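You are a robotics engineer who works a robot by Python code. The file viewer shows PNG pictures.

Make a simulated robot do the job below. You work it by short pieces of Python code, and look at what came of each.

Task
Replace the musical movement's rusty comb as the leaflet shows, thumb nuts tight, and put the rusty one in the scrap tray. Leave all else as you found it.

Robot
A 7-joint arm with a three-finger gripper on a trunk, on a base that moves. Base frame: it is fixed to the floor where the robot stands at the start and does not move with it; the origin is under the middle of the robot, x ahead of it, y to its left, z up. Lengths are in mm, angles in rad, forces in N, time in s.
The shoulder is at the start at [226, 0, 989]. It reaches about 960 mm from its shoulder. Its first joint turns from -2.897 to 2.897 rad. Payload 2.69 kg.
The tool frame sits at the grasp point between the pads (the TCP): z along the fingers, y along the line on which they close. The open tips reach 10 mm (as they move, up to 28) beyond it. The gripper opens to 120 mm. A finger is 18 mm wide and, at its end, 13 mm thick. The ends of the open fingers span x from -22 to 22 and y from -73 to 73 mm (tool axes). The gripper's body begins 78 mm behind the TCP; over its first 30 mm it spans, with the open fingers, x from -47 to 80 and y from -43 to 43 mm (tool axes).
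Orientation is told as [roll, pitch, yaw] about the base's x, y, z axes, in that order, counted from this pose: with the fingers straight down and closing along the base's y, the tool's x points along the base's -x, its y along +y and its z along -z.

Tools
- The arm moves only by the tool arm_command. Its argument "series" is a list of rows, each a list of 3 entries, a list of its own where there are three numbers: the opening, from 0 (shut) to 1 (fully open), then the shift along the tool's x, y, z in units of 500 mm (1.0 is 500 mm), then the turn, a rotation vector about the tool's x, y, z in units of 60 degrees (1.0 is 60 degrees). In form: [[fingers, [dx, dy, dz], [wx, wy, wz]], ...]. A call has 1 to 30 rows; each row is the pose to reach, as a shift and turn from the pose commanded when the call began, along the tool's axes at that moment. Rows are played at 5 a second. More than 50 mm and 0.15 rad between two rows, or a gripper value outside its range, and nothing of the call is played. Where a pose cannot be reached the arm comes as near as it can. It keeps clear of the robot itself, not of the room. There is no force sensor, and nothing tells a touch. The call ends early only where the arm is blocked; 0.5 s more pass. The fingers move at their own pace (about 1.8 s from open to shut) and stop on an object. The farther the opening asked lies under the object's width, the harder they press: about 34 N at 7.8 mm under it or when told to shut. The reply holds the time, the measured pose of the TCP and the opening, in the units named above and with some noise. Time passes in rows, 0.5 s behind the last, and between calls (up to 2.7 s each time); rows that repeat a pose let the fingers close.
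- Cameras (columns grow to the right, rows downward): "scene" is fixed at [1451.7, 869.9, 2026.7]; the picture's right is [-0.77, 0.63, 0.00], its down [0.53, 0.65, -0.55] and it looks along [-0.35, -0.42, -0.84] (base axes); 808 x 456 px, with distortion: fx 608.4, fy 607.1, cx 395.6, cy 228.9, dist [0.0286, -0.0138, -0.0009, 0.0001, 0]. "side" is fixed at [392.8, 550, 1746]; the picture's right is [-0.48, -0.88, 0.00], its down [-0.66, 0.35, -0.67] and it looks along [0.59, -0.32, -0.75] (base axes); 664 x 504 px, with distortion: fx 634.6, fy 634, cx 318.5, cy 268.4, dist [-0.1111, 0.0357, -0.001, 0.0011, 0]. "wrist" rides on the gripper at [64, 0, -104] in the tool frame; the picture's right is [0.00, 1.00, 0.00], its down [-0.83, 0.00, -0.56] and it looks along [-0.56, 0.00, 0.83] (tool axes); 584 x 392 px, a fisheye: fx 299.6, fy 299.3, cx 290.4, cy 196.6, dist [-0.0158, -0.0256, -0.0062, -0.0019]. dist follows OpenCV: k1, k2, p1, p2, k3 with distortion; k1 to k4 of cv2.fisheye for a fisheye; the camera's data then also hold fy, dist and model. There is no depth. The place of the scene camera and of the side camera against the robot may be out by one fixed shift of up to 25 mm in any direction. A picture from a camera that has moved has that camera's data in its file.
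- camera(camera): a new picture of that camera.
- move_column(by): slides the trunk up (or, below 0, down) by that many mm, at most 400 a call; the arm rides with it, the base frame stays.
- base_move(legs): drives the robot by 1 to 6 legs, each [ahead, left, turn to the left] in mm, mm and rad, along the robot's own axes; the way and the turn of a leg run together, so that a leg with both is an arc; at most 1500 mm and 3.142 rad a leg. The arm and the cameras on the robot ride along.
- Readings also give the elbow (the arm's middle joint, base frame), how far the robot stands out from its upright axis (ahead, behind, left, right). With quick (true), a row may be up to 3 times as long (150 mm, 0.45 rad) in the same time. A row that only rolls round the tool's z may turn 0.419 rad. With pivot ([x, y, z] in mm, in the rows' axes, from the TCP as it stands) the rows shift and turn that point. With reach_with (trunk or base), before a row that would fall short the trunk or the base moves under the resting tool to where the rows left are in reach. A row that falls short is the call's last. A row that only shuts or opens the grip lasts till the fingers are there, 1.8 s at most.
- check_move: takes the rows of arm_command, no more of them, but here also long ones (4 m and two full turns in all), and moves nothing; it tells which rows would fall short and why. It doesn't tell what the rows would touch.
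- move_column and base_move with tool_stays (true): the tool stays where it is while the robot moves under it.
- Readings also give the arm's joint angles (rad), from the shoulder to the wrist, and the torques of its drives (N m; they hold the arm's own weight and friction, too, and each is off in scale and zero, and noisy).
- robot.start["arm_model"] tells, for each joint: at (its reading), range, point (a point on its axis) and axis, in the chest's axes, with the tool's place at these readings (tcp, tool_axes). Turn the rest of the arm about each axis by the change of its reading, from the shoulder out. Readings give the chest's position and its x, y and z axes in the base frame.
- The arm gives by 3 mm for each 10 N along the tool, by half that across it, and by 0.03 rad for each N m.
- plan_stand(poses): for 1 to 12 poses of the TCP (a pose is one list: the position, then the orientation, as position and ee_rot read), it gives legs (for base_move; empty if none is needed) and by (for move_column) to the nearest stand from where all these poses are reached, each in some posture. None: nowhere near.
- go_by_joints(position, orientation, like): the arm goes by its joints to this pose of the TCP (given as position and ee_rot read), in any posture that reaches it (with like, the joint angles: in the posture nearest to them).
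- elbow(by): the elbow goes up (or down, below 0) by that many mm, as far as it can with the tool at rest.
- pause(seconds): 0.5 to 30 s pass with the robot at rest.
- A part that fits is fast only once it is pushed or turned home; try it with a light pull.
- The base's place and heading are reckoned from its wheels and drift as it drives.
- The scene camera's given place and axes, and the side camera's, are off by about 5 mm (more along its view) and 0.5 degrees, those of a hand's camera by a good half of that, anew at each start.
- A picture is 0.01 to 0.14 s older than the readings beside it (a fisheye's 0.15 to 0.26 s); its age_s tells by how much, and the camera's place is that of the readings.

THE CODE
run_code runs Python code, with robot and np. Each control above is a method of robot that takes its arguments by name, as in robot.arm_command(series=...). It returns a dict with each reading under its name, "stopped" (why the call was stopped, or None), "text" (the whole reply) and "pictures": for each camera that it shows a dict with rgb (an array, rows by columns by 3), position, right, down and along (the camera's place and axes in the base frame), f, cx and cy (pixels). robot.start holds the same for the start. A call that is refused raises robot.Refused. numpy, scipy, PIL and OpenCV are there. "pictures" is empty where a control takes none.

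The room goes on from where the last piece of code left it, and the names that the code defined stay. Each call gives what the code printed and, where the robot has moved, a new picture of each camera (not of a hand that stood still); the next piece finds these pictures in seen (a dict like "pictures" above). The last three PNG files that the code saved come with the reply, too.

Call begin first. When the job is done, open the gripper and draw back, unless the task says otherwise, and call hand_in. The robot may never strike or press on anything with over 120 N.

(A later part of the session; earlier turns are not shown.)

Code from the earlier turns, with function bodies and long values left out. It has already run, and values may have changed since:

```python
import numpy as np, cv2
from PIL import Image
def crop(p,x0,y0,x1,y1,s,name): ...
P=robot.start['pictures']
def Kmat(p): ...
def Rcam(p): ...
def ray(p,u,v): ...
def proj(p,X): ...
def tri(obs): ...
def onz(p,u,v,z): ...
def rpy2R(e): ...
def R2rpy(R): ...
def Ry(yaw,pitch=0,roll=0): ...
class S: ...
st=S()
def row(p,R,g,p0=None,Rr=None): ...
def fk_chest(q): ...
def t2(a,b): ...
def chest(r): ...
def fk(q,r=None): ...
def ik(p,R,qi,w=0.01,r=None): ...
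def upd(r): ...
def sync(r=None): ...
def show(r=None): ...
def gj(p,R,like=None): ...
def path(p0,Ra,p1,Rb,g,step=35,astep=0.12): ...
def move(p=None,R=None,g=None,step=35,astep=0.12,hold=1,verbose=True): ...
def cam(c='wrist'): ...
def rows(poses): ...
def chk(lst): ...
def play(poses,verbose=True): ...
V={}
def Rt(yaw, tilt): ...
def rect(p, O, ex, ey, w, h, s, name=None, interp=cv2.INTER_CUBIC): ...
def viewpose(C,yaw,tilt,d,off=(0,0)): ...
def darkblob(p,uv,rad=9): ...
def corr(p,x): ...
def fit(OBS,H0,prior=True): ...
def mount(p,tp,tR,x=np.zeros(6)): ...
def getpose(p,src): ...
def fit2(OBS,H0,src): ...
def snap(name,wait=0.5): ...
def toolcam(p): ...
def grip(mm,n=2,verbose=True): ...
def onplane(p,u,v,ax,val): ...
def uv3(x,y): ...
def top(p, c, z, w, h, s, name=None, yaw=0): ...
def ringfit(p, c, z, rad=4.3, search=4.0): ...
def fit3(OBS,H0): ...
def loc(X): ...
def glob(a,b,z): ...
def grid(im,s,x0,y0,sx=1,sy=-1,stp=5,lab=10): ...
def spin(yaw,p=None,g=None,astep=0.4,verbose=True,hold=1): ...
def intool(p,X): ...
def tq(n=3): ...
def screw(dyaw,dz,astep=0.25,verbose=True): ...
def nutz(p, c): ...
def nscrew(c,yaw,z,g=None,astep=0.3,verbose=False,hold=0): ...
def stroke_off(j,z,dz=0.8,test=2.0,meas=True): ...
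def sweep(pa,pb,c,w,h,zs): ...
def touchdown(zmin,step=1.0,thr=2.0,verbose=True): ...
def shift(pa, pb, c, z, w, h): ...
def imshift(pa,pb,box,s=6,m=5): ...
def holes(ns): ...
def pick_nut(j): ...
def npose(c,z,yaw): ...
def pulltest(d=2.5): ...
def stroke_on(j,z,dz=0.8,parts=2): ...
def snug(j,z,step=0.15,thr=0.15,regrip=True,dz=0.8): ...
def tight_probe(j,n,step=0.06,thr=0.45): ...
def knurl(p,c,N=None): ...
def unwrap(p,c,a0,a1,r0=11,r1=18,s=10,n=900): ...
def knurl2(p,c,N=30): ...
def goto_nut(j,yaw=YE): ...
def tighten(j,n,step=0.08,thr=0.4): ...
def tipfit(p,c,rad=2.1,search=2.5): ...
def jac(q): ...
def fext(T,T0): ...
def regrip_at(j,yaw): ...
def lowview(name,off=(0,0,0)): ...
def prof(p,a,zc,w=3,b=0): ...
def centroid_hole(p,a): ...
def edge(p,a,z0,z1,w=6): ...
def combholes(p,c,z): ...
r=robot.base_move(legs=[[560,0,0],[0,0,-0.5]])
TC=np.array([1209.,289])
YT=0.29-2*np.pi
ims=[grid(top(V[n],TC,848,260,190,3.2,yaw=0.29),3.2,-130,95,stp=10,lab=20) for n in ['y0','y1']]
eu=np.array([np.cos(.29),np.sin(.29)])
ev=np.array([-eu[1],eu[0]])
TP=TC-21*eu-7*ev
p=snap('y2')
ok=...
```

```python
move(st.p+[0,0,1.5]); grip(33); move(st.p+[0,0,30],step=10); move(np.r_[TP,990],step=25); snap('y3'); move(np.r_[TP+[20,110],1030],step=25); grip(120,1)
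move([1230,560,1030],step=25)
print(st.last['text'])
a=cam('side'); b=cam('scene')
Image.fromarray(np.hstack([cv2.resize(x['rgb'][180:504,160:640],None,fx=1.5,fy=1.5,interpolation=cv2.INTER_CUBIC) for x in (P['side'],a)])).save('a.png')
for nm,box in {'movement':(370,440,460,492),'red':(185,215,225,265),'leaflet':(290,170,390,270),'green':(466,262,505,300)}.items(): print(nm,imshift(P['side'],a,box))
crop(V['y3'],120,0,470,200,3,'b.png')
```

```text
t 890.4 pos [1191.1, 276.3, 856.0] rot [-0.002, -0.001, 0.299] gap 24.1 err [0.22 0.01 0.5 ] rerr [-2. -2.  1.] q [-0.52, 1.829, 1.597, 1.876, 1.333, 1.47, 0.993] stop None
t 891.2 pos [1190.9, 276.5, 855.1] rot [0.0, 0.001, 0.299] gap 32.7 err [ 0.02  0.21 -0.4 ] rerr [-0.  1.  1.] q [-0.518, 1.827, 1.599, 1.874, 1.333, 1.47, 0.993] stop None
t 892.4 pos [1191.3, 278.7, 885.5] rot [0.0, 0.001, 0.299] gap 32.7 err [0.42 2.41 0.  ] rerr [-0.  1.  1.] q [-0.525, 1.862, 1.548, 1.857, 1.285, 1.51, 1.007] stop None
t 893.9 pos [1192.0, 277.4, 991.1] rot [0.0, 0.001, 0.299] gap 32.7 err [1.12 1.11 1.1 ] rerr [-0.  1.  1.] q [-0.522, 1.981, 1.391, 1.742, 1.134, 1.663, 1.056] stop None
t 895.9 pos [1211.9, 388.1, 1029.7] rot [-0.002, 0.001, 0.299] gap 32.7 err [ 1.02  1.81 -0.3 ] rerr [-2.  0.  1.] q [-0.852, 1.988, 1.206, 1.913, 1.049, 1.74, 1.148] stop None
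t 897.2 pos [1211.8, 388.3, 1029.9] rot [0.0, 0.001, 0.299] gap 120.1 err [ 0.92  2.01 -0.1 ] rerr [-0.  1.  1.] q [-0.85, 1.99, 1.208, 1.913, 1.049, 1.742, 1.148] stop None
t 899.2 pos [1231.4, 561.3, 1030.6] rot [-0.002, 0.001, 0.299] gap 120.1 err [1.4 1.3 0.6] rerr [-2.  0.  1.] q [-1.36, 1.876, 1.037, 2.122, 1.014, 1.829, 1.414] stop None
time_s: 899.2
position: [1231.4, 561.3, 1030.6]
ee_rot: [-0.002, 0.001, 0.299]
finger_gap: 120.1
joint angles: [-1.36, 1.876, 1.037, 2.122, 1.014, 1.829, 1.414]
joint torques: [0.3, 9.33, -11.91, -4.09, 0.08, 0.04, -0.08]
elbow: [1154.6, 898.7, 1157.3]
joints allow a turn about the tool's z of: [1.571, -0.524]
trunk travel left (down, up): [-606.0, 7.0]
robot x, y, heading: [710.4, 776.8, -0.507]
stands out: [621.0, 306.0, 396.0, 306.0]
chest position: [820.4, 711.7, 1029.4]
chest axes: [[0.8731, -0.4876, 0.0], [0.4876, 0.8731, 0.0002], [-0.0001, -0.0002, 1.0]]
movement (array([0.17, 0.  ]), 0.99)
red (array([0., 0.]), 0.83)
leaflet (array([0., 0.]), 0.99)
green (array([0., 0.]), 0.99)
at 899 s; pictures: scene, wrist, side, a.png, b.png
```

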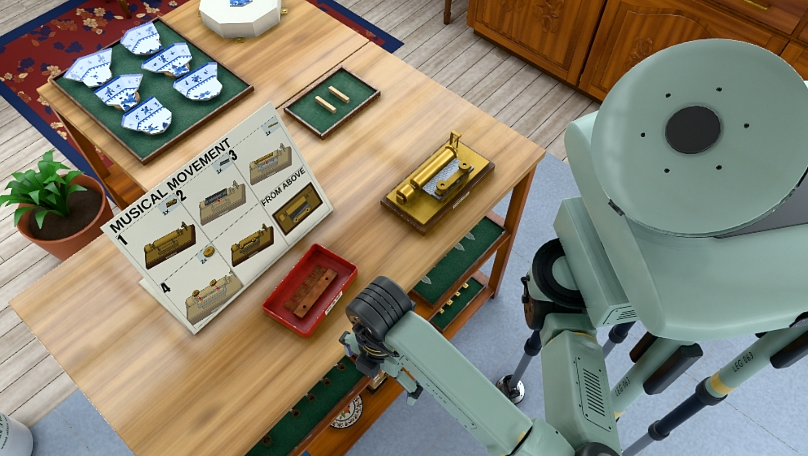

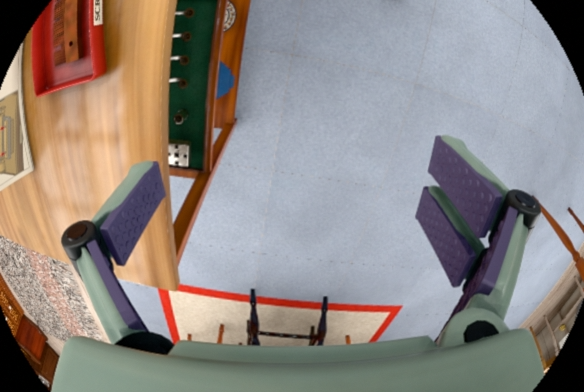

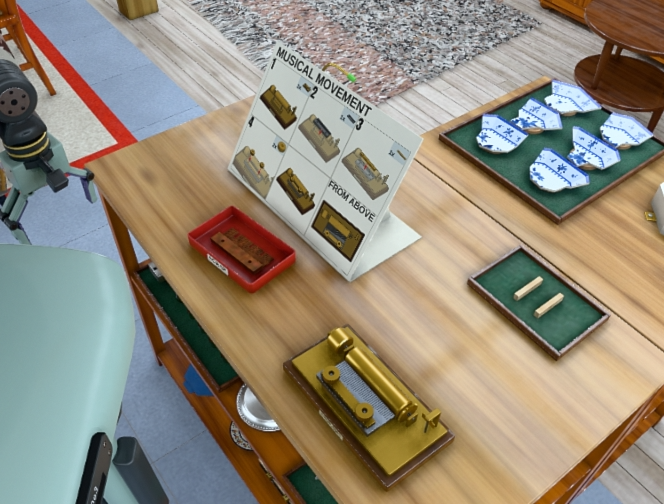

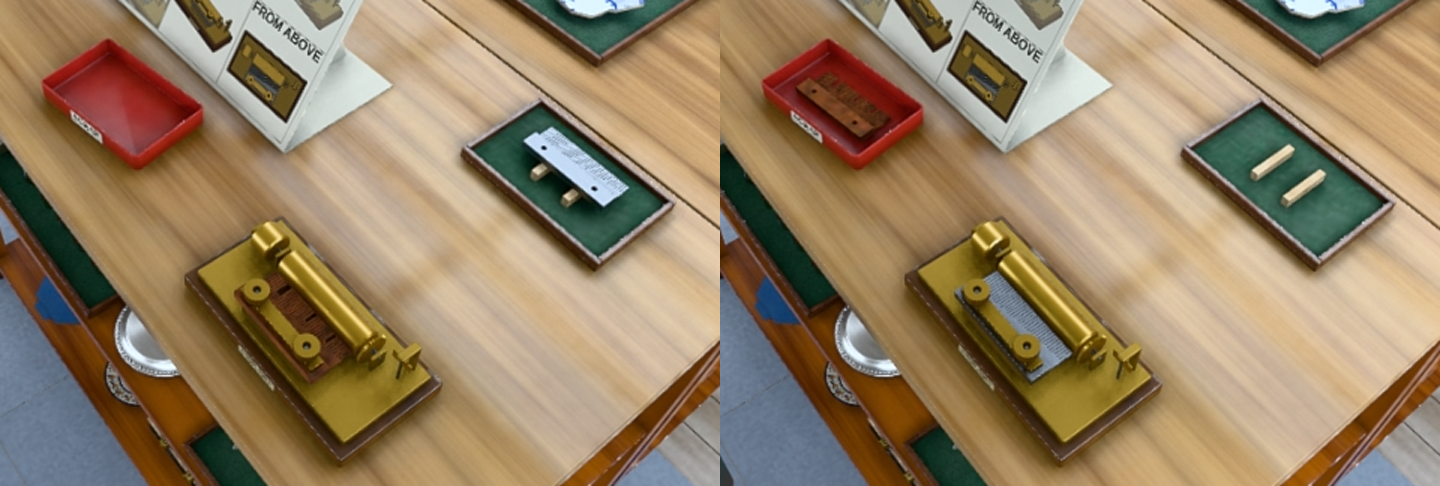

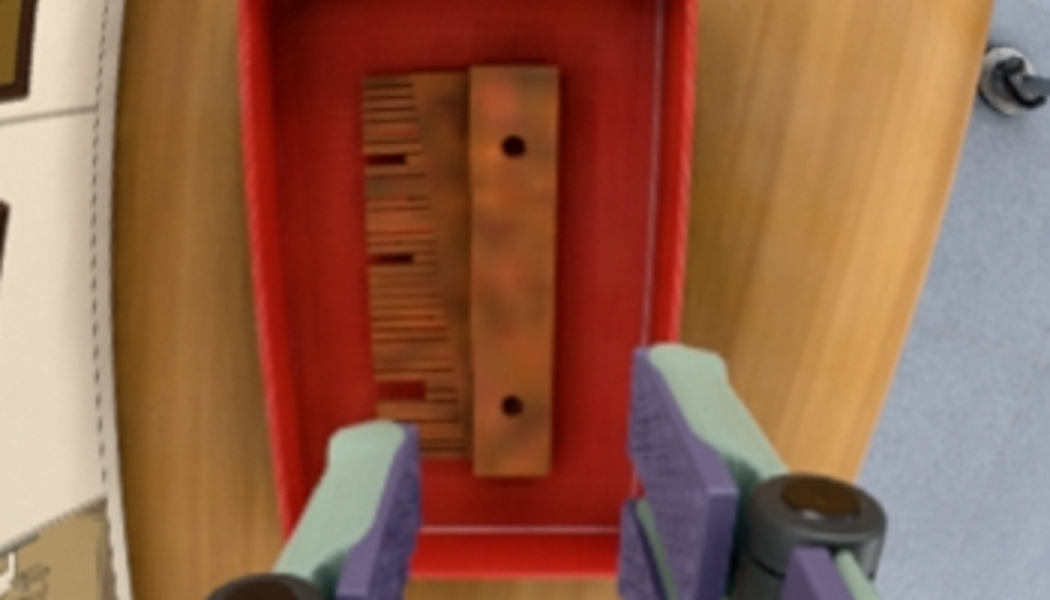

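Request:
hand_in()

```text
Handed in.
```

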